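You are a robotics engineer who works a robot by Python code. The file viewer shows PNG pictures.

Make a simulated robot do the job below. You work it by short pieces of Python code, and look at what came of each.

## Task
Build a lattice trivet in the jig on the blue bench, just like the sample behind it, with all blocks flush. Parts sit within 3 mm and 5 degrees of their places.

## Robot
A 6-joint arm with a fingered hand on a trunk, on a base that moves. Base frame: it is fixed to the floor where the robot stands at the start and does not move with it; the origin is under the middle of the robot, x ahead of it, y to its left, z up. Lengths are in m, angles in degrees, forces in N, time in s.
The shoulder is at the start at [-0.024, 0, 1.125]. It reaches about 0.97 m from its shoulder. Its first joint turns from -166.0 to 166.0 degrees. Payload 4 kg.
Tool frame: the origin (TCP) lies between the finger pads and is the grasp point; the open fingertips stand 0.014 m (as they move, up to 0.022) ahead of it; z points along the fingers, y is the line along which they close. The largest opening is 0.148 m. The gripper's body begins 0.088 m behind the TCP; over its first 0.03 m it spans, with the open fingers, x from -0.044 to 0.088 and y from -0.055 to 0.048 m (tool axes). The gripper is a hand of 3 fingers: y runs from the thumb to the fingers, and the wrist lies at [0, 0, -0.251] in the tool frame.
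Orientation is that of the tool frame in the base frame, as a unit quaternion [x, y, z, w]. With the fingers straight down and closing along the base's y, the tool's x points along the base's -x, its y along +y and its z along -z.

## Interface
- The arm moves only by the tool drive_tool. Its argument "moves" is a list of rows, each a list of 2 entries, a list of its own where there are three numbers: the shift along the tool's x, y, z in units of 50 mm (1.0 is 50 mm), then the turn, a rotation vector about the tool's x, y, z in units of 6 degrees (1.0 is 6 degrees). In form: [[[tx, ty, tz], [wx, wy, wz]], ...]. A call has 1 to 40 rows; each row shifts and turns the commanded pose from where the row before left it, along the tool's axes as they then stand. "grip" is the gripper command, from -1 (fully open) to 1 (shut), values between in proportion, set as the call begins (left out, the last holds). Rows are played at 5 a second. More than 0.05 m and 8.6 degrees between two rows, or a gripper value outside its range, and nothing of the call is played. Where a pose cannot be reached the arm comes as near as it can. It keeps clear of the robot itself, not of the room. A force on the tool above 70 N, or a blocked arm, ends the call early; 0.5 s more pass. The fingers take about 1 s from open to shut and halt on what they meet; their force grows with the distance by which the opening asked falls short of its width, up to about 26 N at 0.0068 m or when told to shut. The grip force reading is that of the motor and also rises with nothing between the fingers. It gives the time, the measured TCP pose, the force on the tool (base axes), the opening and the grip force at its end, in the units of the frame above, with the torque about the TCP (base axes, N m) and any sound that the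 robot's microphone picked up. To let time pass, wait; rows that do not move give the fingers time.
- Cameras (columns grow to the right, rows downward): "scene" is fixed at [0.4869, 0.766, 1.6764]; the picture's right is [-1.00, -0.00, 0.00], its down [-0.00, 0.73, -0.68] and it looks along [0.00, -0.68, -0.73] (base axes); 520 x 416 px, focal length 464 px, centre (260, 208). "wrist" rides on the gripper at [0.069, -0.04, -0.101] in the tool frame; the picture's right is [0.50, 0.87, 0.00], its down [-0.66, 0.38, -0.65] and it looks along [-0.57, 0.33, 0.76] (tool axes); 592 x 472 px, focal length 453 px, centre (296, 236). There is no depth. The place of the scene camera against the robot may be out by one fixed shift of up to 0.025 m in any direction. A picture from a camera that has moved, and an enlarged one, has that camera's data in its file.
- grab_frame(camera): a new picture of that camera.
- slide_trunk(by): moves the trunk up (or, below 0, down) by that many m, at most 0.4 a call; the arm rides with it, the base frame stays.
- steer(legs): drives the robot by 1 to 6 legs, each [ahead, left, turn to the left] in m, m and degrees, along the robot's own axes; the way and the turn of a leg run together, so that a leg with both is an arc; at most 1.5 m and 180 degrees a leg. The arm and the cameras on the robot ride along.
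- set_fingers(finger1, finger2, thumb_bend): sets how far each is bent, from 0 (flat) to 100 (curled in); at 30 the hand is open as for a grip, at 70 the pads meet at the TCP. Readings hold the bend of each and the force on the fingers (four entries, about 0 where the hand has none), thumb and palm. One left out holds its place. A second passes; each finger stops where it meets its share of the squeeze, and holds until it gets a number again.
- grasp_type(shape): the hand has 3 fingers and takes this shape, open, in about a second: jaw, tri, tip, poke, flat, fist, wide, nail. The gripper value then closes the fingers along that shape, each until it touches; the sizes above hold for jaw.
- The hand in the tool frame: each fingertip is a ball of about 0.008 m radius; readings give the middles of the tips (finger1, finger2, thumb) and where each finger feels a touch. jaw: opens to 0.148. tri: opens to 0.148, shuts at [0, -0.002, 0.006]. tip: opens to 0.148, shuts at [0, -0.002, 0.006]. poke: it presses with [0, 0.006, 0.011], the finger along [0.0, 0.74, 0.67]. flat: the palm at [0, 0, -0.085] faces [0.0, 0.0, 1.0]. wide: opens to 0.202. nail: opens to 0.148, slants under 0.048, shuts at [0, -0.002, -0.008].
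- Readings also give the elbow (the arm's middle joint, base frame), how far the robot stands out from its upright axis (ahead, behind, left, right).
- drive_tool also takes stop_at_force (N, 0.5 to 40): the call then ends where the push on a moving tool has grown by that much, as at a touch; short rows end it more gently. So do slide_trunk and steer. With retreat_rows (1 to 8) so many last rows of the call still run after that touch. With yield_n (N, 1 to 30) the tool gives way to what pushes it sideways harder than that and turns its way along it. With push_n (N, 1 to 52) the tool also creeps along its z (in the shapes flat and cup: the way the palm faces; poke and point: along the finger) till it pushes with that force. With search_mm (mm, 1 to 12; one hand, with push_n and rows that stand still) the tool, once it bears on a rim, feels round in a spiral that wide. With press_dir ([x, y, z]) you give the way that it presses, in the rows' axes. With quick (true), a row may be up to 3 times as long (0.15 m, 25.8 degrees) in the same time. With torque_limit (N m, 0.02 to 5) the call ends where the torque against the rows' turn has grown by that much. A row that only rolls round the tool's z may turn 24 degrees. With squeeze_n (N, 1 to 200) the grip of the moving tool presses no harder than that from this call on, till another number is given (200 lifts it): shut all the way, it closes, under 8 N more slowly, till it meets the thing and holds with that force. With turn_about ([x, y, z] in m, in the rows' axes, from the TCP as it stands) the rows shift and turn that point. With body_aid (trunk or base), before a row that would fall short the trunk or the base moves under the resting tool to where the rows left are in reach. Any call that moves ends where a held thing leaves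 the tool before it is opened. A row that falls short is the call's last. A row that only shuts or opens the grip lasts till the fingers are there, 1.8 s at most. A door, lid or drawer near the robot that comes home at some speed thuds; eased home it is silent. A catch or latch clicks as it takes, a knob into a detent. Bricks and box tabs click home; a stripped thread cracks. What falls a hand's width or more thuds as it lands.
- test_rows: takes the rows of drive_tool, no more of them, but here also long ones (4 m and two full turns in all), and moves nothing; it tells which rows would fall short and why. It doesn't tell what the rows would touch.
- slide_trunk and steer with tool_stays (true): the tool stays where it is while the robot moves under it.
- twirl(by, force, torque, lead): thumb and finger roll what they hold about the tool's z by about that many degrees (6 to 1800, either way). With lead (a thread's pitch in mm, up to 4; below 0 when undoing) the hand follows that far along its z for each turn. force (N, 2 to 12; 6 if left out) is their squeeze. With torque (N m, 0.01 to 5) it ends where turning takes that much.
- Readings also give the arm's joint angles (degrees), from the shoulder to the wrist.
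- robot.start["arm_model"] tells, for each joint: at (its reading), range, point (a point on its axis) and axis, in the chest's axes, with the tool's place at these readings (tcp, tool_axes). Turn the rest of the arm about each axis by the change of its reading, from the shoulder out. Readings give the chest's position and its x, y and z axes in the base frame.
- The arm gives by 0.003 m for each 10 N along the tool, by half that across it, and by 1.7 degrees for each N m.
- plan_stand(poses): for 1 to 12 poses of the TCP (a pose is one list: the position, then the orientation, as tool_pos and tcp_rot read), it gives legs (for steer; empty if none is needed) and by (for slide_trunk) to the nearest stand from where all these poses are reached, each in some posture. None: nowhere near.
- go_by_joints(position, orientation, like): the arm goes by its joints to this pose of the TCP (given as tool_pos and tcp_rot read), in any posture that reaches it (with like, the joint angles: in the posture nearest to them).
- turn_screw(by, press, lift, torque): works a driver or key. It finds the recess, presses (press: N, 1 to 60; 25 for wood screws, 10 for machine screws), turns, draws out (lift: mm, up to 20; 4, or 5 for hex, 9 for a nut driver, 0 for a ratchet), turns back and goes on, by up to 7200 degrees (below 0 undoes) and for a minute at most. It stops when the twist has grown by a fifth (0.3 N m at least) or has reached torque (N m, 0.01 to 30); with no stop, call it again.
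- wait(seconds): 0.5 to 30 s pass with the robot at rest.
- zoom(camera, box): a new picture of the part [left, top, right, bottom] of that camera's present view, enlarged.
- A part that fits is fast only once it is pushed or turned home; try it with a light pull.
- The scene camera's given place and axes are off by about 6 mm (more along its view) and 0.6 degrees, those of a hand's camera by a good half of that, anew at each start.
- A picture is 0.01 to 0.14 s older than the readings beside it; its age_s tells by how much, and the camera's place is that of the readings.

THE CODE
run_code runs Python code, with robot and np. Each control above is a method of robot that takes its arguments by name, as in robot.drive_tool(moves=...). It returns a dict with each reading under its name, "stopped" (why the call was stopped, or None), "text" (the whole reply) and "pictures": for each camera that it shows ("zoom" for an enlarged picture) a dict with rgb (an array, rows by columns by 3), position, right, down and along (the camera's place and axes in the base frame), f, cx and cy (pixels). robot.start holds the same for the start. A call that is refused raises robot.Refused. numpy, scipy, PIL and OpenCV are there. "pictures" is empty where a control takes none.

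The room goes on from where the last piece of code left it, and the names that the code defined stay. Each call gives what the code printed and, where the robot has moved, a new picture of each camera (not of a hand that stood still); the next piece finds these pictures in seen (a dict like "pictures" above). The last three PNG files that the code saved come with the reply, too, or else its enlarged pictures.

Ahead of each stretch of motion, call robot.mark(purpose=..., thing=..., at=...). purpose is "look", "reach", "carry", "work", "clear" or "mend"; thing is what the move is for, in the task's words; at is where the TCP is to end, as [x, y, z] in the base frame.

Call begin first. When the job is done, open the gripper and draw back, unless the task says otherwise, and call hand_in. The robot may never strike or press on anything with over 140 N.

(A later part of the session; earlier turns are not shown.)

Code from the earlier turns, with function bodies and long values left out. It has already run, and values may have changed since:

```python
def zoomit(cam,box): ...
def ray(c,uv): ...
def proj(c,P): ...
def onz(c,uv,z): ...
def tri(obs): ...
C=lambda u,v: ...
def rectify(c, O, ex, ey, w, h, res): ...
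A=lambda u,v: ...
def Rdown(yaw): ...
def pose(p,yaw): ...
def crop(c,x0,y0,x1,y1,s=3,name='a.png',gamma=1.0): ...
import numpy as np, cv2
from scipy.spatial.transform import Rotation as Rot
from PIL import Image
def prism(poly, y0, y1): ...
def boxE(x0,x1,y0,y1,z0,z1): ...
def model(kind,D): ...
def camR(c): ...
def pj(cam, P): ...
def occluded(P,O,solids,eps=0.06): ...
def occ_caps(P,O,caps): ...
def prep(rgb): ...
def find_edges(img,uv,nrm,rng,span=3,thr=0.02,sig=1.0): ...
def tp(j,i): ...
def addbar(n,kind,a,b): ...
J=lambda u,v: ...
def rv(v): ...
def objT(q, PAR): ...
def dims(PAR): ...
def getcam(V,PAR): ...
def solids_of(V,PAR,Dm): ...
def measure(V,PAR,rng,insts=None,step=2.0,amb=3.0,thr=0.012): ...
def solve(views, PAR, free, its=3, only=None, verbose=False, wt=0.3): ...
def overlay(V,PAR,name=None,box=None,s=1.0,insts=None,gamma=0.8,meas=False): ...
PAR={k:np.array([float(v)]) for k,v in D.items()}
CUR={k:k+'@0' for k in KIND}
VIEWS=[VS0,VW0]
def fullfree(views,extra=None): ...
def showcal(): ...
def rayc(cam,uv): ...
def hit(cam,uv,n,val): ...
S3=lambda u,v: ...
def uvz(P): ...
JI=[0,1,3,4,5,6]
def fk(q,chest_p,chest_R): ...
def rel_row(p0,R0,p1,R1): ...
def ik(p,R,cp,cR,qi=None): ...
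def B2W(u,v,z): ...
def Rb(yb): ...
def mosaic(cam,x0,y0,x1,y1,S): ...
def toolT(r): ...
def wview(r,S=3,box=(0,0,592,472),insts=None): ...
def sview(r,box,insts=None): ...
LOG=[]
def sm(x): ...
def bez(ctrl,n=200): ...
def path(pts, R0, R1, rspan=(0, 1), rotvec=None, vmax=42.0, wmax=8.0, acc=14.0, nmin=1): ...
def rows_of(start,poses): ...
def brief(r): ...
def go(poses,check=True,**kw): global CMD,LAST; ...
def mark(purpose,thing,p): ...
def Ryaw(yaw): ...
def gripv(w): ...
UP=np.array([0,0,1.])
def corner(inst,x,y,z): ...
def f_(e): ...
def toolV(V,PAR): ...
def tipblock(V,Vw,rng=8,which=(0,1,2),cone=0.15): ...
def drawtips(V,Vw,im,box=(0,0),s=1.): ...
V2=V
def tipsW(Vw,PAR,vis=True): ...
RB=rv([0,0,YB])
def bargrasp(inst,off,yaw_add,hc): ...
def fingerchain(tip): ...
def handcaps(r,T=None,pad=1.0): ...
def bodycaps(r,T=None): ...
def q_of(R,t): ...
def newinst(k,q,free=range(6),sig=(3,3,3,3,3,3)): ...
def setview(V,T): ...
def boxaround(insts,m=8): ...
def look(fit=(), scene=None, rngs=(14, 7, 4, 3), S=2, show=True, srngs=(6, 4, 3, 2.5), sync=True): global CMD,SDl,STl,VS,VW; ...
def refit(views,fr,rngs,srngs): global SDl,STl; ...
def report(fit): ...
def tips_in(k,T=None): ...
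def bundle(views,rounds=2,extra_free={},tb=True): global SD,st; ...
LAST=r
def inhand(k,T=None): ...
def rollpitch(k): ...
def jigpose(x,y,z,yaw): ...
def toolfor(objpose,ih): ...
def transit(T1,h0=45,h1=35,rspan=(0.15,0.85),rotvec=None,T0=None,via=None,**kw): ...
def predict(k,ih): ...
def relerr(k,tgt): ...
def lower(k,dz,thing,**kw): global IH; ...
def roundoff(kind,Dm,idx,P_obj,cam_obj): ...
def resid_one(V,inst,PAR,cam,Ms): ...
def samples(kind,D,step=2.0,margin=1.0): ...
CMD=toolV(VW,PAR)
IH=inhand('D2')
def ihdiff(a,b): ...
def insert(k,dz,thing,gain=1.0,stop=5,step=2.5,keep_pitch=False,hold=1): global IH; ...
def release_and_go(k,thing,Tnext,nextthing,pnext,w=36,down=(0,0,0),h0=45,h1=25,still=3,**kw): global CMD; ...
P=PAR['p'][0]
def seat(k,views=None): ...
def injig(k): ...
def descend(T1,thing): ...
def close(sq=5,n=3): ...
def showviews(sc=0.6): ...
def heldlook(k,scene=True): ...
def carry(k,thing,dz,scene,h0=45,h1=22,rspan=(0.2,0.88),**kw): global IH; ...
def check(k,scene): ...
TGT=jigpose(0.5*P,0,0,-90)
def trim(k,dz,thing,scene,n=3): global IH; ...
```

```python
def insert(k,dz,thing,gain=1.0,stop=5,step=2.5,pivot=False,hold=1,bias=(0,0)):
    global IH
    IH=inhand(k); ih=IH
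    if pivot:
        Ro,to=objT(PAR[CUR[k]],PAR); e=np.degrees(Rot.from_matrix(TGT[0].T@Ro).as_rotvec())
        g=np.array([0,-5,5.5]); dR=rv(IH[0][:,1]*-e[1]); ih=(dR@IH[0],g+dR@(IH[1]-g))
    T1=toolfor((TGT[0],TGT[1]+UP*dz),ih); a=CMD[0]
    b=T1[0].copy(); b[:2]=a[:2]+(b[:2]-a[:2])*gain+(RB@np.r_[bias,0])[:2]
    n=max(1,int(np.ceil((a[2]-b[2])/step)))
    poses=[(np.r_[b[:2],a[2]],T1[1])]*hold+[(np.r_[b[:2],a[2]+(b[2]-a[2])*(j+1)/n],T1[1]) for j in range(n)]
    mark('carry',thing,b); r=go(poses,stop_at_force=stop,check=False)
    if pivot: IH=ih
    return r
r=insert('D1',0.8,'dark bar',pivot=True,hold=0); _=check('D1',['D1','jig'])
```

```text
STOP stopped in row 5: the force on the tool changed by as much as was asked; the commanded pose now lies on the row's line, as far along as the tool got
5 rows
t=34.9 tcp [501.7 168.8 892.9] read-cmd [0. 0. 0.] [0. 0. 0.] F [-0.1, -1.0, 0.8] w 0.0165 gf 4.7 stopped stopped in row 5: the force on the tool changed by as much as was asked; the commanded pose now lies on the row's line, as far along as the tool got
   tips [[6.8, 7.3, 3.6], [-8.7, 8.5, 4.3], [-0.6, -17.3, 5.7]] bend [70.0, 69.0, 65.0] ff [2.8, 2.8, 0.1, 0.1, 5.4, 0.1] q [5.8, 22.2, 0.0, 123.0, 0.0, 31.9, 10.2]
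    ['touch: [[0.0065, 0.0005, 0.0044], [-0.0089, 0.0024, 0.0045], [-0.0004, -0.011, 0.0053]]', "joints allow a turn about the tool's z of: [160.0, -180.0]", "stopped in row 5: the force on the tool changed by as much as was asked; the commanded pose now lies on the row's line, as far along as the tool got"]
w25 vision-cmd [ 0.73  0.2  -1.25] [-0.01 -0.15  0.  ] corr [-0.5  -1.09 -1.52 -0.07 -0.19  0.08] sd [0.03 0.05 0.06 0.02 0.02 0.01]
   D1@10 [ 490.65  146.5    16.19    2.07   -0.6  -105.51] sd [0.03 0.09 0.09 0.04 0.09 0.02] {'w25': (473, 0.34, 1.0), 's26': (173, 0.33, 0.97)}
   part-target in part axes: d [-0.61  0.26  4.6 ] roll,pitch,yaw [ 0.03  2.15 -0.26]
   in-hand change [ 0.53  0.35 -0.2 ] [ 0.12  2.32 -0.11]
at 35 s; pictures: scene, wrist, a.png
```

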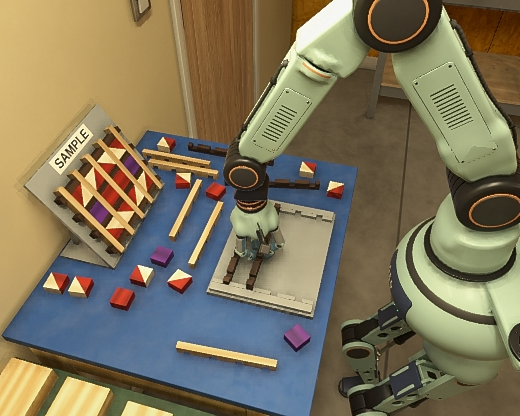

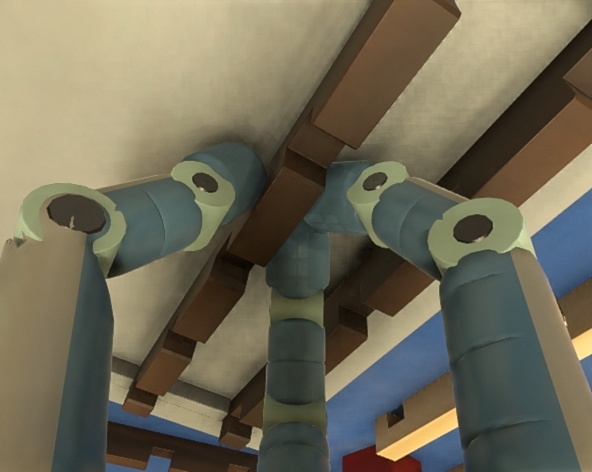

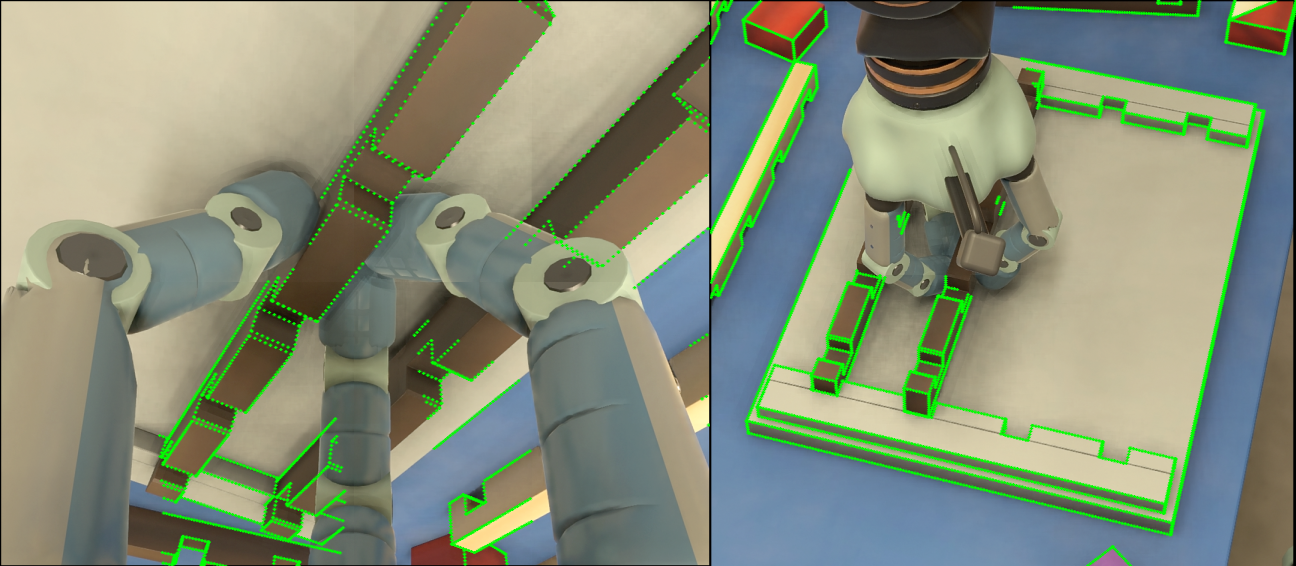

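```python
r=insert('D1',0.8,'dark bar',pivot=True,hold=2,gain=1.2,step=1.5); _=check('D1',['D1','jig'])
```

```text
6 rows
t=36.5 tcp [502.  167.3 886.6] read-cmd [ 0.1 -1.6 -0.3] [-0.05  0.23  0.07] F [1.2, 3.5, -0.5] w 0.0164 gf 5.1 stopped None
   tips [[8.4, 7.3, 3.6], [-7.6, 7.1, 3.3], [-0.6, -17.3, 5.7]] bend [69.0, 69.0, 65.0] ff [3.3, 2.6, 0.0, 0.0, 6.0, 0.1] q [6.1, 22.9, 0.0, 123.1, 0.0, 31.2, 9.6]
    ['touch: [[0.0081, 0.0015, 0.0045], [-0.0084, 0.0007, 0.0044], [-0.0005, -0.012, 0.0057]]', "joints allow a turn about the tool's z of: [160.0, -180.0]"]
w27 vision-cmd [-0.08 -1.35 -0.51] [ 0.01  0.01 -0.29] corr [ 1.04 -0.04 -0.88 -0.12 -0.12 -0.27] sd [0.03 0.08 0.07 0.02 0.02 0.01]
   D1@11 [ 490.01  145.44   11.61   -0.08   -0.14 -105.32] sd [0.03 0.13 0.13 0.05 0.09 0.02] {'w27': (419, 0.27, 0.98), 's28': (162, 0.26, 0.96)}
   part-target in part axes: d [ 0.59 -0.08  0.02] roll,pitch,yaw [ 0.15 -0.04 -0.06]
   in-hand change [ 0.76 -0.14  0.26] [ 0.16 -0.05  0.22]
at 37 s; pictures: scene, wrist, a.png
```

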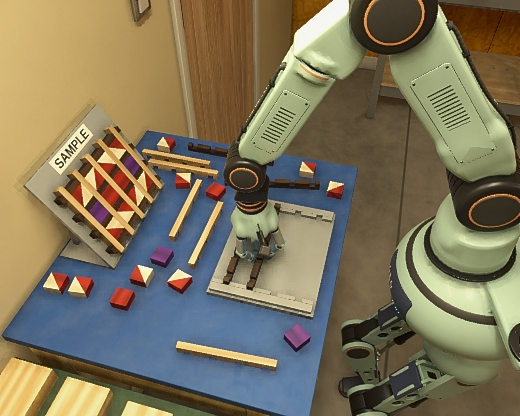

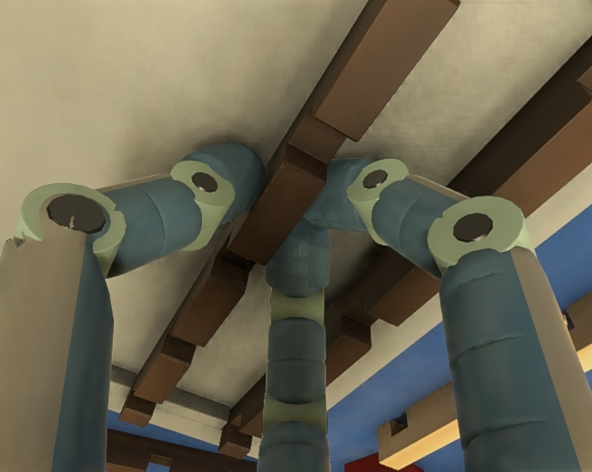

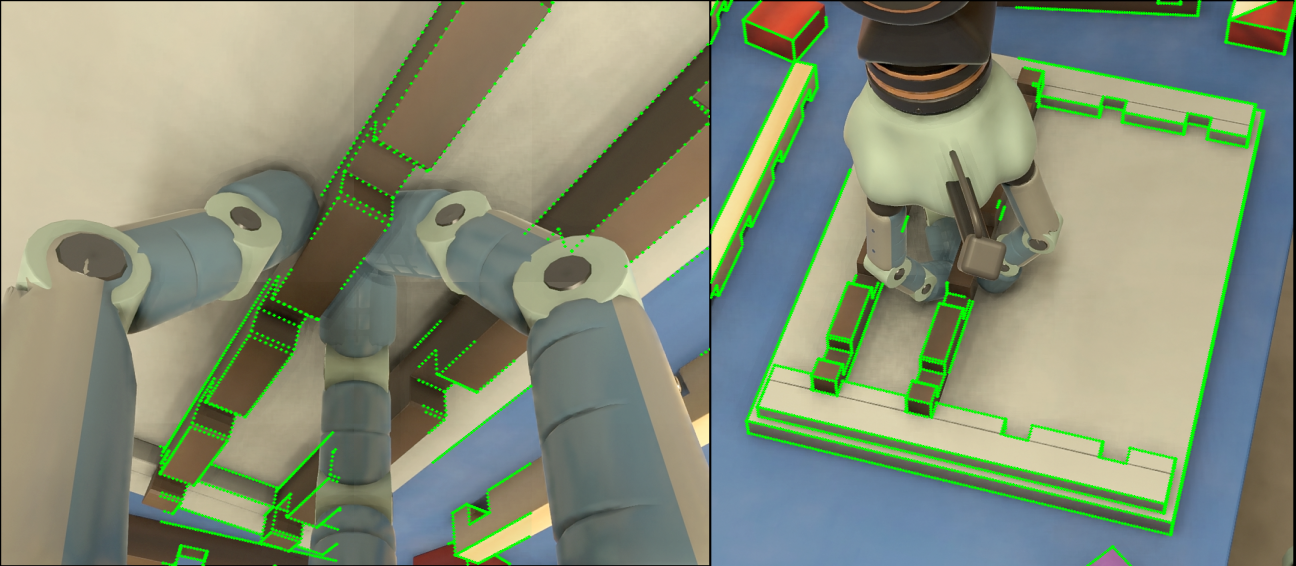

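```python
def release(k,thing,w=36,shift=(0,0,0),n=3):
    T0=(CMD[0]+RB@np.array(shift,float),CMD[1]); mark('clear',thing,T0[0]); go([T0]*n,grip=gripv(w),check=False)
    newinst(k,q_of(*TGT),sig=(2,2,2,2,2,2))
def hover(T1,thing,dz=22,h0=45,h1=25,rspan=(0.15,0.85),grip=None,**kw):
    mark('reach',thing,T1[0]); extra={} if grip is None else dict(grip=grip)
    return go(transit((T1[0]+UP*dz,T1[1]),h0=h0,h1=h1,rspan=rspan,vmax=42,acc=12,**kw),**extra)
release('D1','dark bar',shift=(0,0.6,0))
G=bargrasp('D3@0',-24,0,11.8); hover(G,'dark bar')
T=look(fit=['D1'],scene=['D1','jig','D3'],rngs=(24,14,8,4,3)); relerr('D1',TGT); seat('D1'); print(tips_in('D3'))
```

```text
3 rows
t=38.2 tcp [500.8 168.5 886.5] read-cmd [-1.2  0.4  0.1] [0.08 0.04 0.6 ] F [-0.9, -0.3, 4.1] w 0.036 gf 0.1 stopped None
   tips [[21.4, 13.4, 6.0], [-22.4, 13.5, 6.0], [0.0, -26.8, 5.3]] bend [61.0, 60.0, 61.0] ff [3.8, 0.0, 0.0, 0.1, 0.0, 0.0] q [6.0, 22.6, 0.0, 123.3, 0.0, 31.1, 9.5]
    ['mean force: [-0.26, -0.92, 3.39]', 'touch: [[0.0183, 0.0155, 0.0134], -, -]', "joints allow a turn about the tool's z of: [160.0, -180.0]"]
19 rows
t=42.7 tcp [444.2 -51.7 899.1] read-cmd [-3.   0.7 -0.2] [0.12 0.11 0.42] F [-0.2, 0.1, -0.2] w 0.0356 gf 0.1 stopped None
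   tips [[23.5, 12.8, 6.3], [-22.8, 13.1, 5.8], [0.0, -26.8, 5.3]] bend [60.0, 60.0, 61.0] ff [0.0, 0.0, 0.0, 0.1, 0.1, 0.1] q [38.8, 24.1, 0.0, 120.1, 9.3, 30.5, -133.3]
    ["joints allow a turn about the tool's z of: [300.0, -40.0]"]
w29 vision-cmd [ 0.81 -0.04 -0.35] [0.09 0.13 0.32] corr [ 1.19 -0.14  0.11 -0.05 -0.15  0.01] sd [0.03 0.02 0.05 0.02 0.01 0.01]
   D1@12 [ 489.97  145.04   11.19   -0.07    0.   -105.3 ] sd [0.1  1.04 1.29 0.15 0.31 0.03] {'s30': (313, 0.23, 0.98)}
   poor: {('w29', 'D2@6'): (133, 1.25, 0.56)}
   part-target in part axes: d [ 0.98 -0.02 -0.4 ] roll,pitch,yaw [ 0.02 -0.07 -0.04]
seated D1@12 [ 24.93  -0.66  -0.     0.     0.   -90.03] {'s30': (421, 0.16, 0.98)}
[[-46.8  17.5  33.2]
 [ -0.5  18.1  33.6]
 [-23.1 -22.   34.1]]
at 43 s; pictures: scene, wrist, a.png
```

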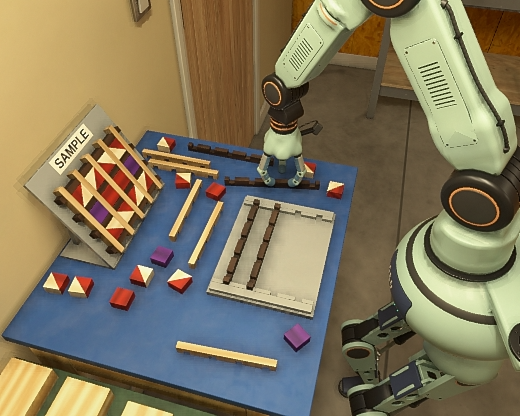

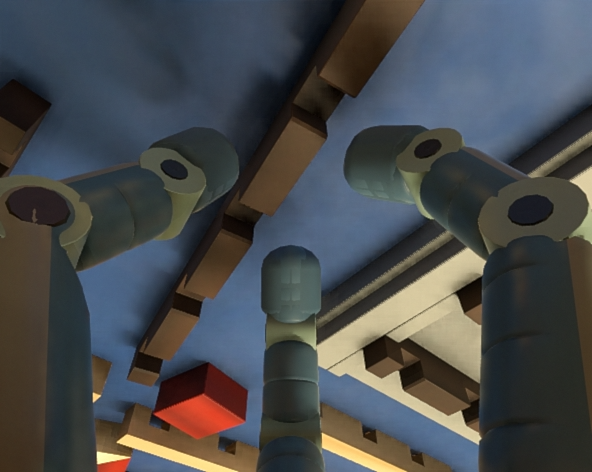

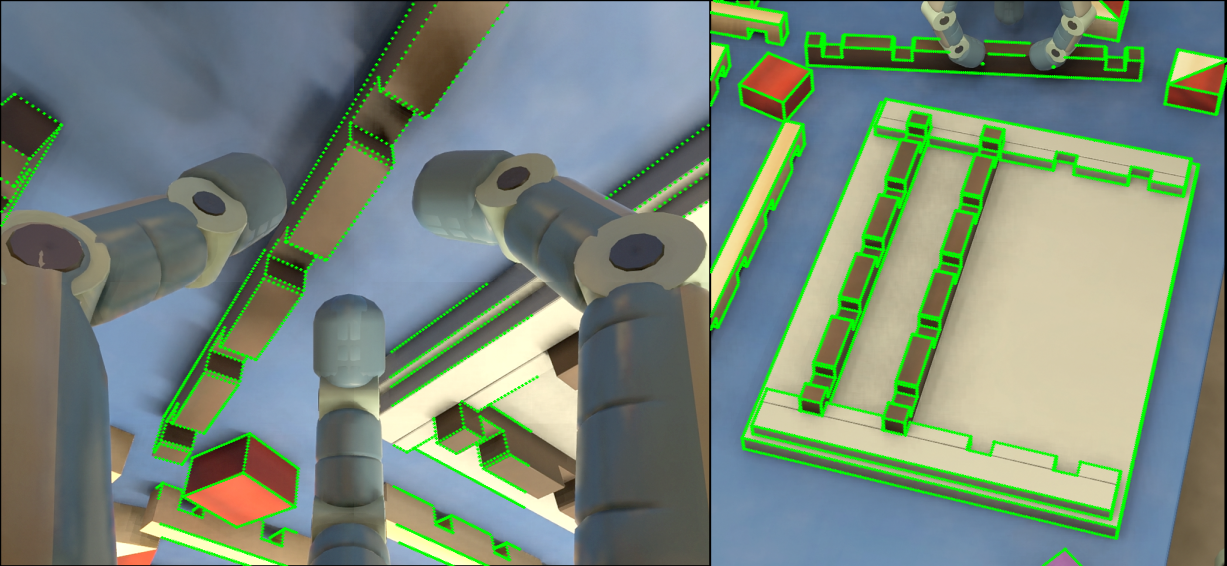

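```python
seat('D2')
G=bargrasp('D3@0',-24,0,12.0); descend(G,'dark bar'); close(8,n=6); heldlook('D3')
```

```text
seated D2@6 [ 75.28  -0.57  -0.     0.     0.   -89.92] {'w29': (100, 0.91, 0.57), 's30': (436, 0.16, 0.99)}
4 rows
t=43.7 tcp [445.4 -52.  877.4] read-cmd [-1.8  0.4 -0.1] [0.12 0.23 0.42] F [0.1, 0.2, -0.3] w 0.0356 gf 0.2 stopped None
   tips [[23.5, 12.8, 6.3], [-22.8, 13.1, 5.8], [0.0, -26.8, 5.3]] bend [60.0, 60.0, 61.0] ff [0.0, 0.0, 0.1, 0.0, 0.0, 0.0] q [38.6, 27.0, 0.0, 120.2, 10.1, 27.6, -134.0]
    ["joints allow a turn about the tool's z of: [300.0, -40.0]"]
6 rows
t=45.7 tcp [445.5 -52.1 877.6] read-cmd [-1.7  0.3  0.1] [0.12 0.23 0.42] F [-0.2, 0.3, -0.1] w 0.0141 gf 8.1 stopped None
   tips [[5.1, 7.4, 5.0], [-8.7, 6.8, 2.8], [-0.7, -17.5, 6.0]] bend [70.0, 70.0, 65.0] ff [6.5, 3.5, 0.1, 0.1, 8.2, 0.1] q [38.6, 26.9, 0.0, 120.2, 10.1, 27.6, -134.0]
    ['mean force: [-0.18, 0.13, 0.15]', 'touch: [[0.003, 0.0023, 0.0048], [-0.007, 0.002, 0.0038], [-0.0002, -0.0121, 0.0063]]', "joints allow a turn about the tool's z of: [300.0, -40.0]"]
w31 vision-cmd [ 0.88  0.17 -0.28] [0.12 0.14 0.31] corr [ 1.55 -0.76  0.41 -0.02 -0.16 -0.1 ] sd [0.05 0.05 0.06 0.04 0.02 0.02]
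   D3@13 [471.92 -58.56   0.62   4.14  -0.1   -4.25] sd [0.05 0.04 0.04 0.1  0.03 0.02] {'w31': (419, 0.58, 0.94), 's32': (289, 0.51, 0.95)}
   poor: {('w31', 'D2@6'): (112, 1.4, 0.55)}
   moved [ 1.04  0.17  0.62  4.14 -0.1  -0.51] pitch(+x end up) -0.21 roll(+y side up) 4.13 tips [[-29.5, 12.8, 11.1], [-15.7, 12.5, 13.4], [-23.3, -12.1, 11.9]]
at 46 s; pictures: scene, wrist, a.png
```

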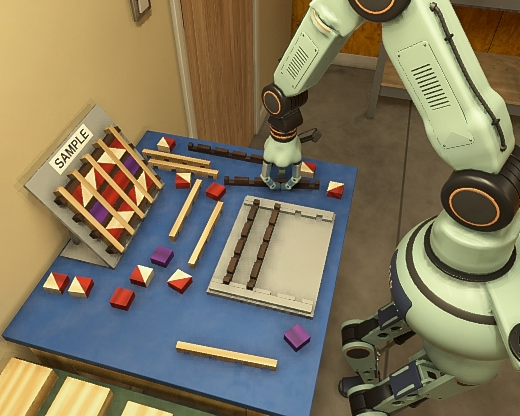

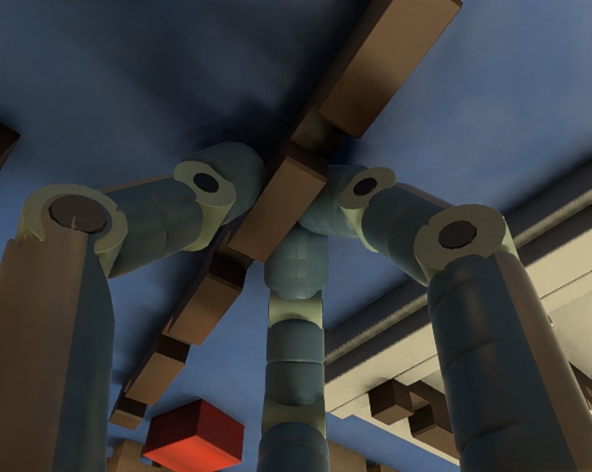

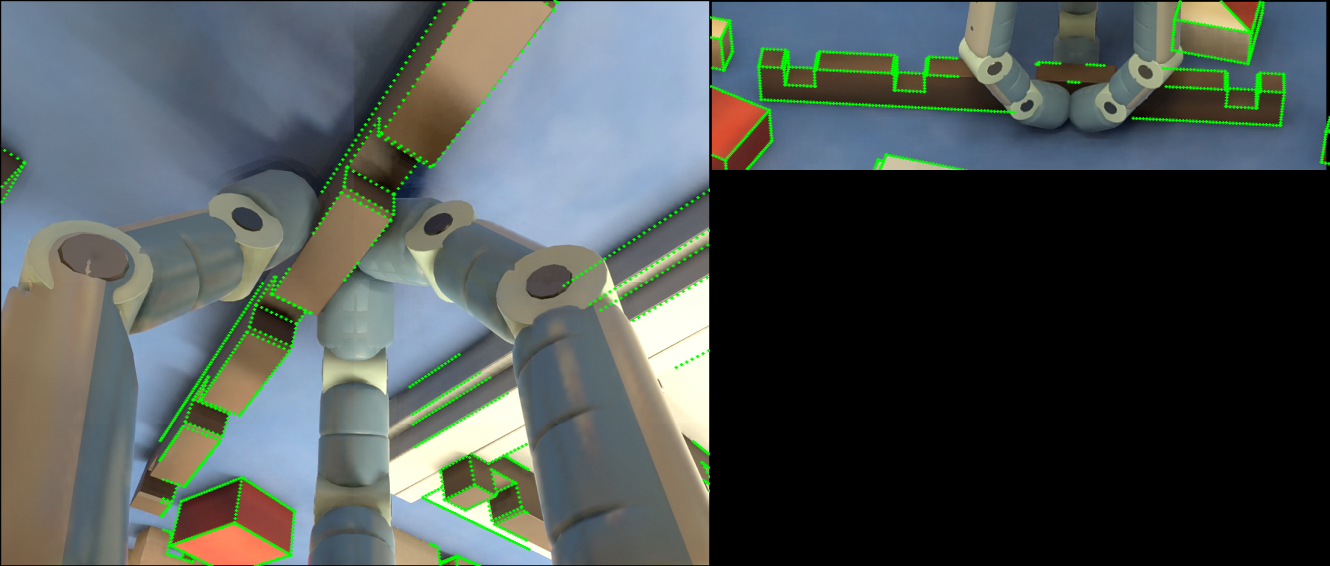

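```python
TGT=jigpose(-0.5*P,-0.15,0,-90)
_=carry('D3','dark bar',15.5,['D3','jig'])
```

```text
19 rows
t=49.8 tcp [454.7 180.3 902.6] read-cmd [ 0.9 -0.6 -0.6] [-0.3  -0.31 -0.09] F [0.6, 0.0, -0.9] w 0.0135 gf 7.6 stopped None
   tips [[4.7, 6.0, 4.9], [-8.7, 6.8, 2.8], [-0.7, -17.5, 6.0]] bend [70.0, 70.0, 65.0] ff [8.1, 4.1, 0.0, 0.0, 10.2, 0.1] q [5.6, 15.7, 0.0, 132.7, 2.4, 27.7, 6.8]
    ['touch: [[0.0031, 0.0019, 0.0053], [-0.0069, 0.0025, 0.0045], [0.0001, -0.0125, 0.0055]]', "joints allow a turn about the tool's z of: [160.0, -180.0]"]
w33 vision-cmd [ 0.86 -0.81  1.01] [-0.21 -0.27 -0.2 ] corr [ 0.15 -0.33 -0.27 -0.05 -0.06  0.09] sd [0.03 0.04 0.05 0.02 0.02 0.01]
   D3@14 [ 442.53  158.17   26.66    1.62   -0.6  -105.57] sd [0.03 0.1  0.1  0.04 0.09 0.02] {'w33': (384, 0.27, 0.99), 's34': (172, 0.32, 0.98)}
   part-target in part axes: d [ 0.65  0.86 15.07] roll,pitch,yaw [ 0.14  1.72 -0.31]
   in-hand change [-0.07 -0.1   1.47] [-0.18  1.86 -0.12]
at 50 s; pictures: scene, wrist, a.png
```

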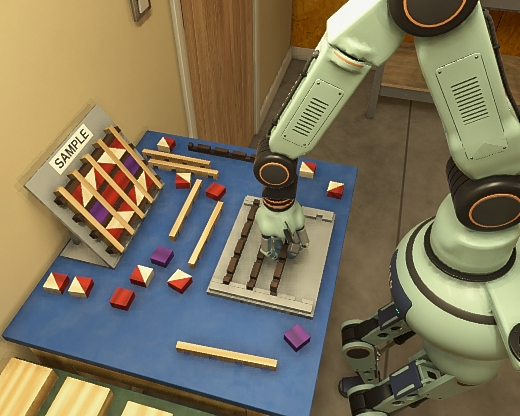

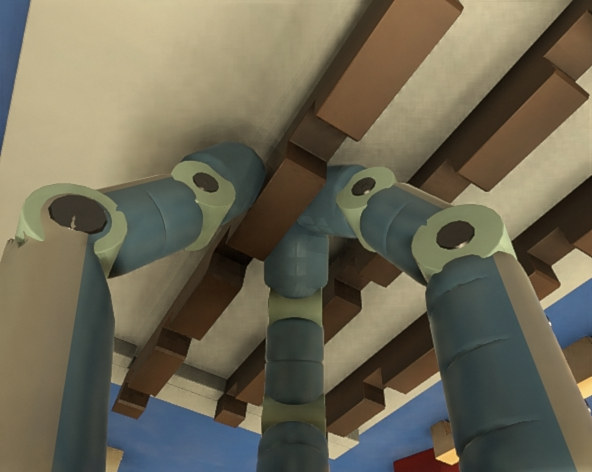

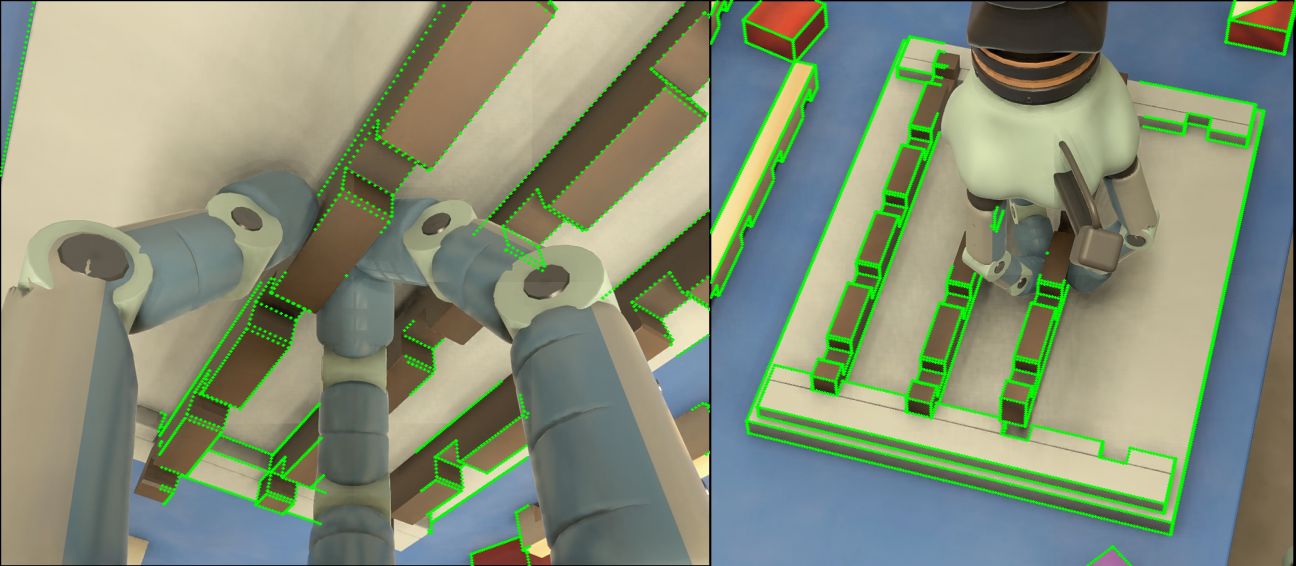

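```python
_=trim('D3',11.5,'dark bar',['D3','jig'])
```

```text
3 rows
t=50.9 tcp [454.  181.9 898.6] read-cmd [-0.1  0.4 -1.3] [-0.16  0.08  0.08] F [1.0, -0.5, -0.3] w 0.0135 gf 7.6 stopped None
   tips [[4.7, 6.0, 4.9], [-8.7, 6.8, 2.8], [-0.7, -17.5, 6.0]] bend [70.0, 70.0, 65.0] ff [8.1, 4.2, 0.1, 0.0, 10.2, 0.0] q [4.2, 16.6, 0.0, 132.7, -1.5, 27.3, 11.5]
    ['touch: [[0.0036, 0.0013, 0.0061], [-0.0072, 0.0023, 0.0043], [-0.0002, -0.0125, 0.0068]]', "joints allow a turn about the tool's z of: [160.0, -180.0]"]
w35 vision-cmd [-0.72 -0.49 -1.72] [-0.07 -0.    0.08] corr [ 0.16 -0.35 -0.17 -0.03 -0.05  0.04] sd [0.03 0.04 0.06 0.02 0.02 0.01]
   D3@15 [ 441.16  158.61   21.54    0.01    0.05 -105.15] sd [0.03 0.09 0.1  0.04 0.1  0.02] {'w35': (368, 0.3, 0.99), 's36': (172, 0.38, 0.98)}
   part-target in part axes: d [ 0.58 -0.58  9.95] roll,pitch,yaw [-0.05 -0.    0.11]
   in-hand change [ 0.11 -0.07 -0.14] [-0.07  0.06  0.03]
at 51 s; pictures: scene, wrist, a.png
```

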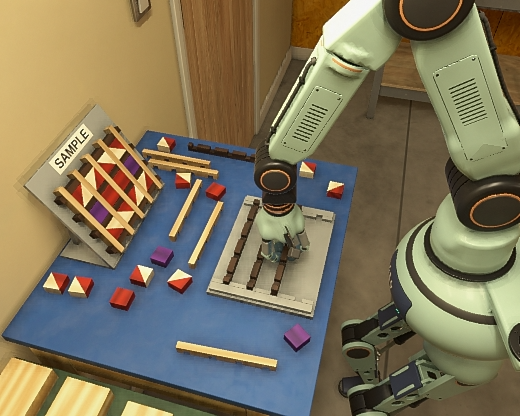

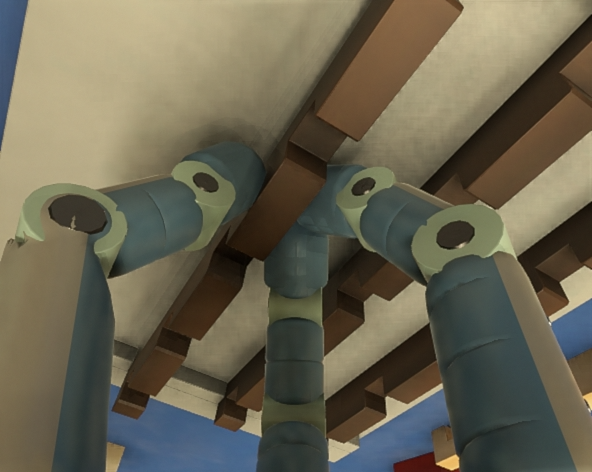

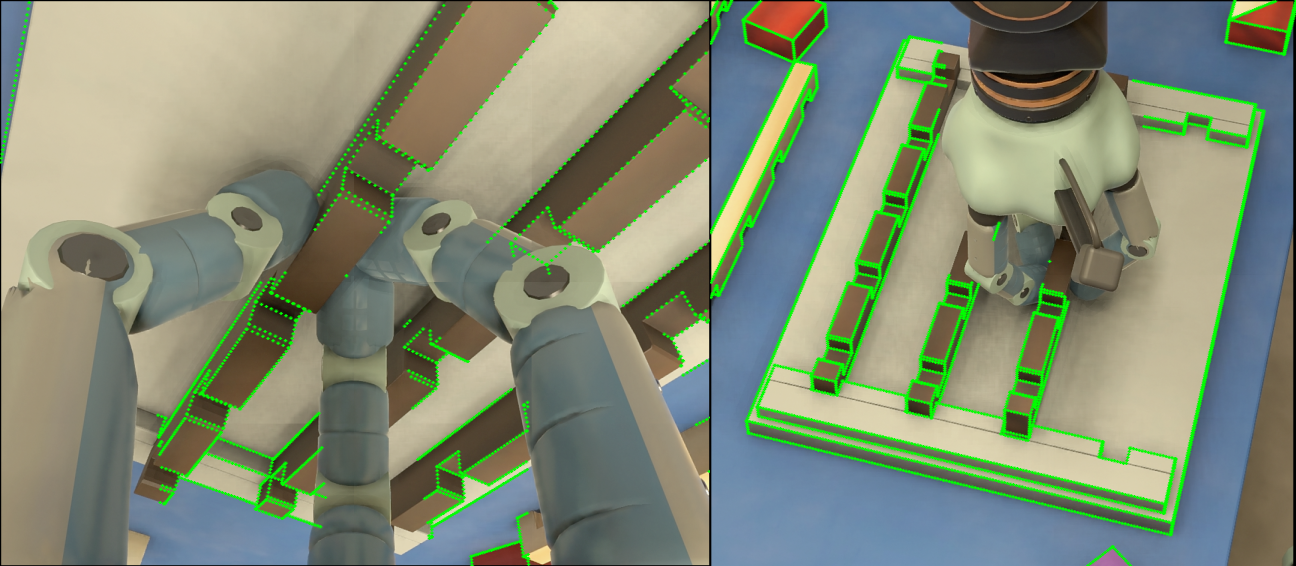

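```python
cpA=np.array(LAST['chest position']); cRA=camR(dict(zip(('right','down','along'),LAST['chest axes'])))
def ikT(T,qi): return ik(T[0]/1000,T[1],cpA,cRA,np.array(qi)[JI] if len(qi)==7 else qi)[0]
WV=[v for v in VIEWS if v['type']=='wrist' and 'cmd' in v]
prev=V2
np.set_printoptions(precision=2)
for v in WV:
    qa=ikT(toolV(prev,PAR),prev['r']['joint angles']); qc=ikT(v['cmd'],v['r']['joint angles']); qv=ikT(toolV(v,PAR),v['r']['joint angles'])
    print(v['name'],'dq cmd',(qc-qa).round(2),'err',(qv-qc).round(2),'read-vis',(np.array(v['r']['joint angles'])[JI]-qv).round(2)); prev=v
np.set_printoptions(precision=4)
```

```text
w4 dq cmd [-0.21  8.43 -0.17 -0.91 -8.21  1.17] err [ 0.16  0.01 -0.29  0.43  0.17 -0.53] read-vis [-0.08 -0.33  0.33 -0.06 -0.13  0.16]
w6 dq cmd [-0.05 -0.12  0.03 -0.05  0.1   0.09] err [ 0.12  0.1  -0.    0.12 -0.13 -0.21] read-vis [-0.15 -0.31  0.3  -0.13 -0.1   0.18]
w8 dq cmd [20.3  -4.2   2.26  4.61  6.43 66.24] err [-0.31 -0.14  0.17 -0.81 -0.25  1.14] read-vis [-0.05 -0.27  0.37 -0.02 -0.07  0.1 ]
w10 dq cmd [-0.51  0.7  -0.18 -1.63 -0.47  1.62] err [ 0.06  0.25 -0.14  0.25  0.01 -0.41] read-vis [-0.1  -0.23  0.29 -0.05 -0.01  0.1 ]
w12 dq cmd [-0.03 -0.33  0.19 -0.21 -0.16 -0.97] err [ 0.1  -0.05  0.21  0.22 -0.28 -0.14] read-vis [-0.07 -0.25  0.29 -0.06 -0.07  0.1 ]
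w14 dq cmd [-0.44  1.3  -0.17 -1.21 -1.02  1.61] err [ 0.04 -0.13 -0.19 -0.15  0.45  0.05] read-vis [ 0.03 -0.22  0.24  0.   -0.11  0.04]
w16 dq cmd [-18.42  26.97 -57.46  -0.14  26.29 -68.05] err [-0.06  0.32 -0.45 -0.    0.31 -0.05] read-vis [-0.09 -0.51  0.95 -0.16 -0.61  0.24]
w18 dq cmd [ 0.11  1.67  0.66 -0.03 -2.51  0.07] err [-0.01  0.24 -0.41 -0.05  0.29 -0.04] read-vis [-0.1  -0.51  0.89 -0.08 -0.49  0.12]
w19 dq cmd [0. 0. 0. 0. 0. 0.] err [-0.01  0.05 -0.05 -0.1  -0.02  0.03] read-vis [-0.08 -0.56  0.94  0.02 -0.47  0.08]
w21 dq cmd [ 18.48 -36.35  70.04   4.26 -32.25  66.54] err [-0.08  0.19  0.13  0.08 -0.21  0.1 ] read-vis [-0.09 -0.3   0.17 -0.02  0.19  0.14]
w23 dq cmd [-0.81  1.48 -2.41 -2.94  3.45  3.59] err [ 0.27 -0.33  0.53  0.56 -0.79 -0.68] read-vis [-0.05 -0.24  0.15  0.06  0.34 -0.07]
w25 dq cmd [-0.09  1.29 -0.72 -0.08  0.47  0.15] err [-0.04  0.16  0.    0.01 -0.32  0.03] read-vis [-0.12 -0.29  0.17  0.02  0.19  0.06]
w27 dq cmd [ 0.    0.62  0.1  -0.03 -0.7  -0.23] err [ 0.21  0.08 -0.02  0.08 -0.05  0.  ] read-vis [-0.03 -0.29  0.19 -0.03  0.24 -0.31]
w29 dq cmd [  32.76    1.15   -3.01    9.47   -0.77 -143.06] err [-0.08  0.17 -0.26 -0.11  0.24 -0.14] read-vis [-0.02 -0.4   0.45 -0.09  0.07 -0.02]
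w31 dq cmd [-0.17  2.69  0.39  1.01 -3.2  -0.65] err [-0.09  0.15 -0.27 -0.11  0.29 -0.12] read-vis [ 0.04 -0.45  0.44 -0.19  0.08  0.05]
w33 dq cmd [-32.75 -11.19  12.73  -7.36   0.29 140.06] err [-0.   -0.2   0.05 -0.35 -0.15  0.52] read-vis [-0.21 -0.26  0.16 -0.17  0.04  0.27]
w35 dq cmd [-1.43  0.78 -0.17 -3.84 -0.2   4.63] err [ 0.03  0.2   0.15 -0.18 -0.36  0.06] read-vis [-0.21 -0.34  0.17 -0.05  0.2   0.28]
at 51 s; pictures: none, as the robot has not moved
```

```python
r=insert('D3',1.0,'dark bar',hold=2,step=2.0); _=check('D3',['D3','jig'])
```

```text
STOP stopped in row 7: the force on the tool changed by as much as was asked; the commanded pose now lies on the row's line, as far along as the tool got
7 rows
t=53.0 tcp [453.9 184.9 893.6] read-cmd [0. 0. 0.] [0. 0. 0.] F [-0.3, -0.2, 2.0] w 0.0135 gf 8.3 stopped stopped in row 7: the force on the tool changed by as much as was asked; the commanded pose now lies on the row's line, as far along as the tool got
   tips [[4.7, 6.0, 4.9], [-8.7, 6.8, 2.8], [0.2, -17.7, 6.0]] bend [71.0, 69.0, 65.0] ff [8.5, 4.6, 0.0, 0.0, 10.7, 0.0] q [4.0, 17.5, 0.0, 132.6, -1.5, 26.6, 11.7]
    ['touch: [[0.004, 0.0023, 0.0057], [-0.0069, 0.0019, 0.0035], [-0.0003, -0.0119, 0.0057]]', "joints allow a turn about the tool's z of: [160.0, -180.0]", "stopped in row 7: the force on the tool changed by as much as was asked; the commanded pose now lies on the row's line, as far along as the tool got"]
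w37 vision-cmd [ 0.24 -2.2  -0.29] [ 0.1  -0.25  0.03] corr [-0.05 -1.26 -0.77  0.02 -0.14 -0.01] sd [0.03 0.04 0.06 0.02 0.02 0.01]
   D3@16 [ 441.83  160.51   16.09    2.09   -0.6  -105.15] sd [0.03 0.08 0.08 0.04 0.1  0.02] {'w37': (399, 0.3, 1.0), 's38': (162, 0.46, 1.0)}
   part-target in part axes: d [-1.43 -0.42  4.5 ] roll,pitch,yaw [0.03 2.18 0.1 ]
   in-hand change [ 0.21 -0.09  0.55] [ 0.09  2.16 -0.03]
at 53 s; pictures: scene, wrist, a.png
```

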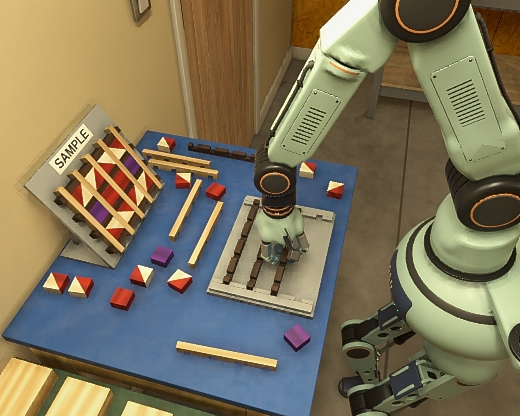

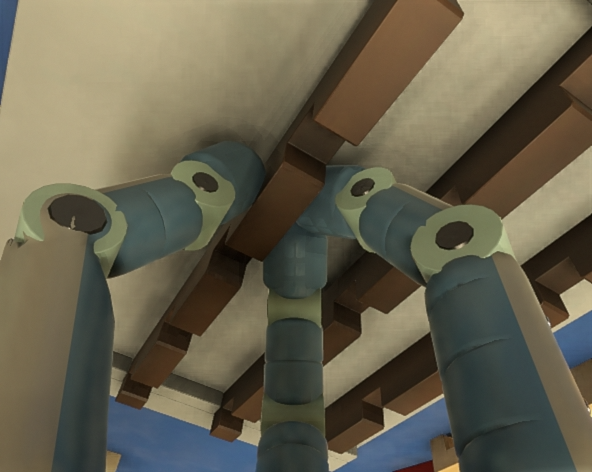

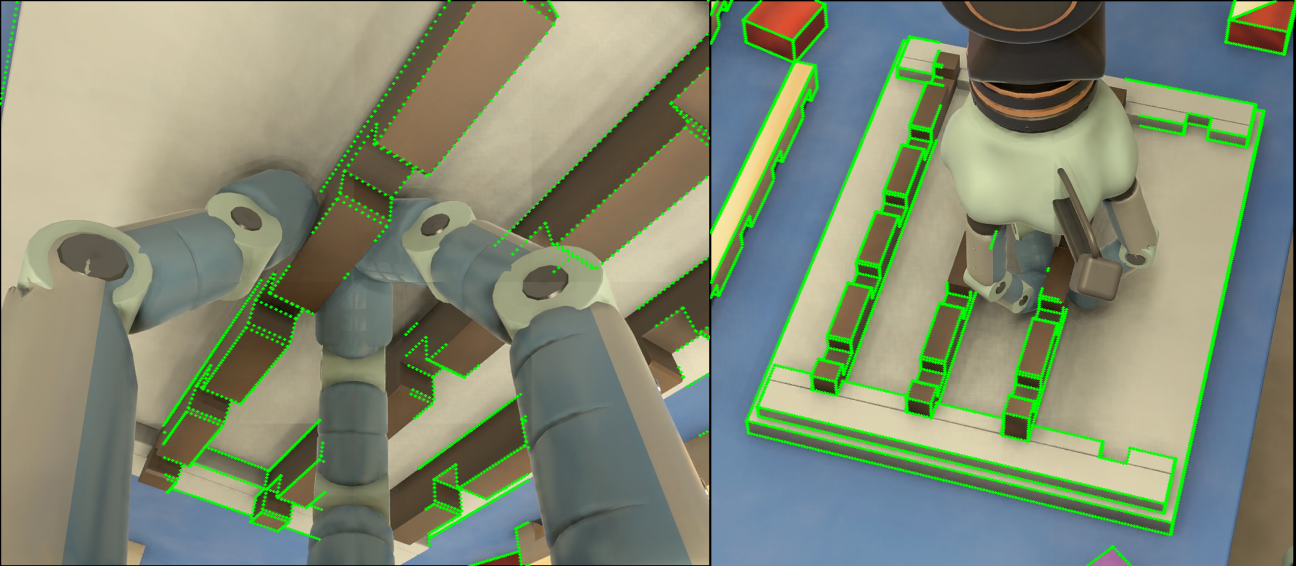

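```python
for rows in ([[[0,0,0],[0,0,0]]],[[[0.004,0,0],[0,0,0]]]*40,[[[0.0004,0,0],[0,0,0]]]*40,[[[0,0,0],[0,0,0.004]]]*40+[],[[[0,0,0],[0,0.004,0]]]*39+[[[0,0,-4,],[0,0,0]]],[[[0,0,-4,],[0,0,0]]]):
    print(robot.test_rows(moves=rows)['text'].replace('\n',' | ')[-100:])
# errors relative to a dead-reckoned command, from the logged calls
print(len(LOG))
for c,r,_ in LOG: print(round(r['clock'],1),c[0].round(1),(toolT(r)[0]-c[0]).round(1),r['joint angles'])
```

```text
pose, as now bent (base frame): [[0.46, 0.187, 0.887], [0.457, 0.173, 0.89], [0.435, 0.188, 0.888]]
pose, as now bent (base frame): [[0.462, 0.195, 0.887], [0.459, 0.181, 0.89], [0.437, 0.196, 0.888]]
 pose, as now bent (base frame): [[0.46, 0.187, 0.887], [0.457, 0.173, 0.89], [0.435, 0.188, 0.888]]
 pose, as now bent (base frame): [[0.46, 0.187, 0.887], [0.457, 0.173, 0.89], [0.435, 0.189, 0.888]]
pose, as now bent (base frame): [[0.474, 0.188, 1.087], [0.472, 0.174, 1.089], [0.45, 0.189, 1.088]]
 pose, as now bent (base frame): [[0.475, 0.19, 1.087], [0.472, 0.176, 1.089], [0.45, 0.191, 1.088]]
22
9.3 [568.9 314.  948.3] [-3.5 -2.1  0.1] [-12.7, 20.7, 0.0, 111.6, -2.3, 40.3, -61.1]
11.0 [572.2 316.2 880.4] [0.1 0.1 0.3] [-12.8, 29.1, 0.0, 111.1, -2.8, 32.2, -60.4]
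12.3 [573.8 316.4 882.3] [-1.6 -0.2 -1.5] [-12.8, 29.1, 0.0, 111.1, -2.8, 32.2, -60.4]
16.6 [549.9 155.5 906.7] [-1.   1.3  0.1] [7.3, 24.8, 0.0, 113.6, 1.1, 38.4, 6.8]
17.7 [550.8 155.3 902.1] [-0.8  0.3 -0.8] [6.8, 25.8, 0.0, 113.2, -0.3, 38.0, 8.0]
18.6 [551.3 155.1 902.5] [-1.1  0.5 -1.1] [6.9, 25.4, 0.0, 113.6, -0.3, 37.5, 6.9]
19.9 [551.6 155.2 892.3] [-1.6 -0.9  0.5] [6.6, 26.6, 0.0, 113.2, -1.6, 36.9, 8.5]
21.0 [551.9 154.9 892.6] [-2.5 -0.5 -3.1] [6.5, 27.0, 0.0, 113.3, -1.7, 36.5, 8.6]
24.8 [771.4 348.6 901.5] [-1.8  2.4 -2. ] [-12.0, 53.6, 0.0, 56.0, -1.9, 63.0, -59.4]
25.9 [771.4 348.6 877. ] [-1.7  1.6 -1.3] [-11.9, 55.5, 0.0, 56.2, -1.9, 60.9, -59.5]
28.1 [771.8 348.6 876.5] [-2.2  1.6 -0.5] [-11.9, 55.5, 0.0, 56.2, -1.9, 60.9, -59.5]
32.4 [501.7 168.8 902.4] [-0.8  1.3 -2.2] [6.5, 19.6, 0.0, 125.6, 2.4, 29.1, 7.2]
33.1 [502.4 169.  898.9] [-1.1  0.1 -0.6] [6.0, 20.8, 0.0, 123.7, 0.1, 31.9, 9.9]
34.9 [501.7 168.8 892.9] [0. 0. 0.] [5.8, 22.2, 0.0, 123.0, 0.0, 31.9, 10.2]
36.5 [501.9 168.9 886.9] [ 0.1 -1.6 -0.3] [6.1, 22.9, 0.0, 123.1, 0.0, 31.2, 9.6]
38.2 [502.  168.1 886.4] [-1.2  0.4  0.1] [6.0, 22.6, 0.0, 123.3, 0.0, 31.1, 9.5]
42.7 [447.2 -52.4 899.3] [-3.   0.7 -0.2] [38.8, 24.1, 0.0, 120.1, 9.3, 30.5, -133.3]
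43.7 [447.2 -52.4 877.5] [-1.8  0.4 -0.1] [38.6, 27.0, 0.0, 120.2, 10.1, 27.6, -134.0]
45.7 [447.2 -52.4 877.5] [-1.7  0.3  0.1] [38.6, 26.9, 0.0, 120.2, 10.1, 27.6, -134.0]
49.8 [453.8 180.9 903.2] [ 0.9 -0.6 -0.6] [5.6, 15.7, 0.0, 132.7, 2.4, 27.7, 6.8]
50.9 [454.1 181.5 899.9] [-0.1  0.4 -1.3] [4.2, 16.6, 0.0, 132.7, -1.5, 27.3, 11.5]
53.0 [453.9 184.9 893.6] [0. 0. 0.] [4.0, 17.5, 0.0, 132.6, -1.5, 26.6, 11.7]
at 53 s; pictures: scene, wrist
```

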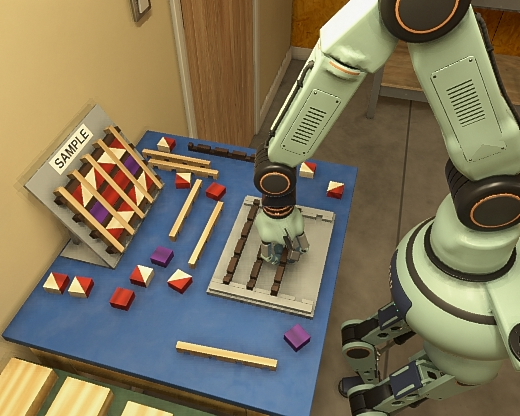

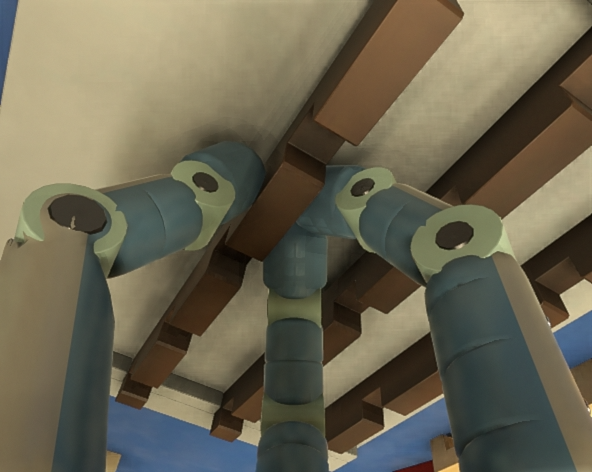

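```python
r=insert('D3',0.8,'dark bar',pivot=True,hold=2,step=1.5,bias=(0,-0.3)); _=check('D3',['D3','jig'])
```

```text
STOP stopped in row 5: the force on the tool changed by as much as was asked; the commanded pose now lies on the row's line, as far along as the tool got
6 rows
t=54.4 tcp [453.4 182.2 894.2] read-cmd [0. 0. 0.] [0. 0. 0.] F [1.0, 0.4, 2.4] w 0.0142 gf 8.2 stopped stopped in row 5: the force on the tool changed by as much as was asked; the commanded pose now lies on the row's line, as far along as the tool got
   tips [[4.7, 6.0, 4.9], [-8.7, 6.8, 2.8], [0.2, -17.7, 6.0]] bend [71.0, 70.0, 65.0] ff [9.0, 4.7, 0.0, 0.1, 11.1, 0.1] q [4.1, 17.5, 0.0, 132.6, -1.4, 26.6, 11.9]
    ['touch: [[0.0035, 0.0009, 0.0063], [-0.0071, 0.0016, 0.0044], [0.0001, -0.0114, 0.0065]]', "joints allow a turn about the tool's z of: [160.0, -180.0]", "stopped in row 5: the force on the tool changed by as much as was asked; the commanded pose now lies on the row's line, as far along as the tool got"]
w39 vision-cmd [ 0.49 -0.3  -1.21] [-0.03 -0.21  0.02] corr [-0.17 -0.59  0.15  0.   -0.15  0.02] sd [0.03 0.04 0.06 0.02 0.02 0.01]
   D3@17 [ 441.61  159.93   16.07    2.12   -0.48 -105.12] sd [0.03 0.09 0.09 0.04 0.09 0.02] {'w39': (411, 0.32, 0.99), 's40': (161, 0.44, 0.99)}
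   part-target in part axes: d [-0.81 -0.49  4.48] roll,pitch,yaw [-0.09  2.17  0.13]
   in-hand change [0.64 0.23 0.59] [-0.12  2.15  0.52]
at 54 s; pictures: scene, wrist, a.png
```

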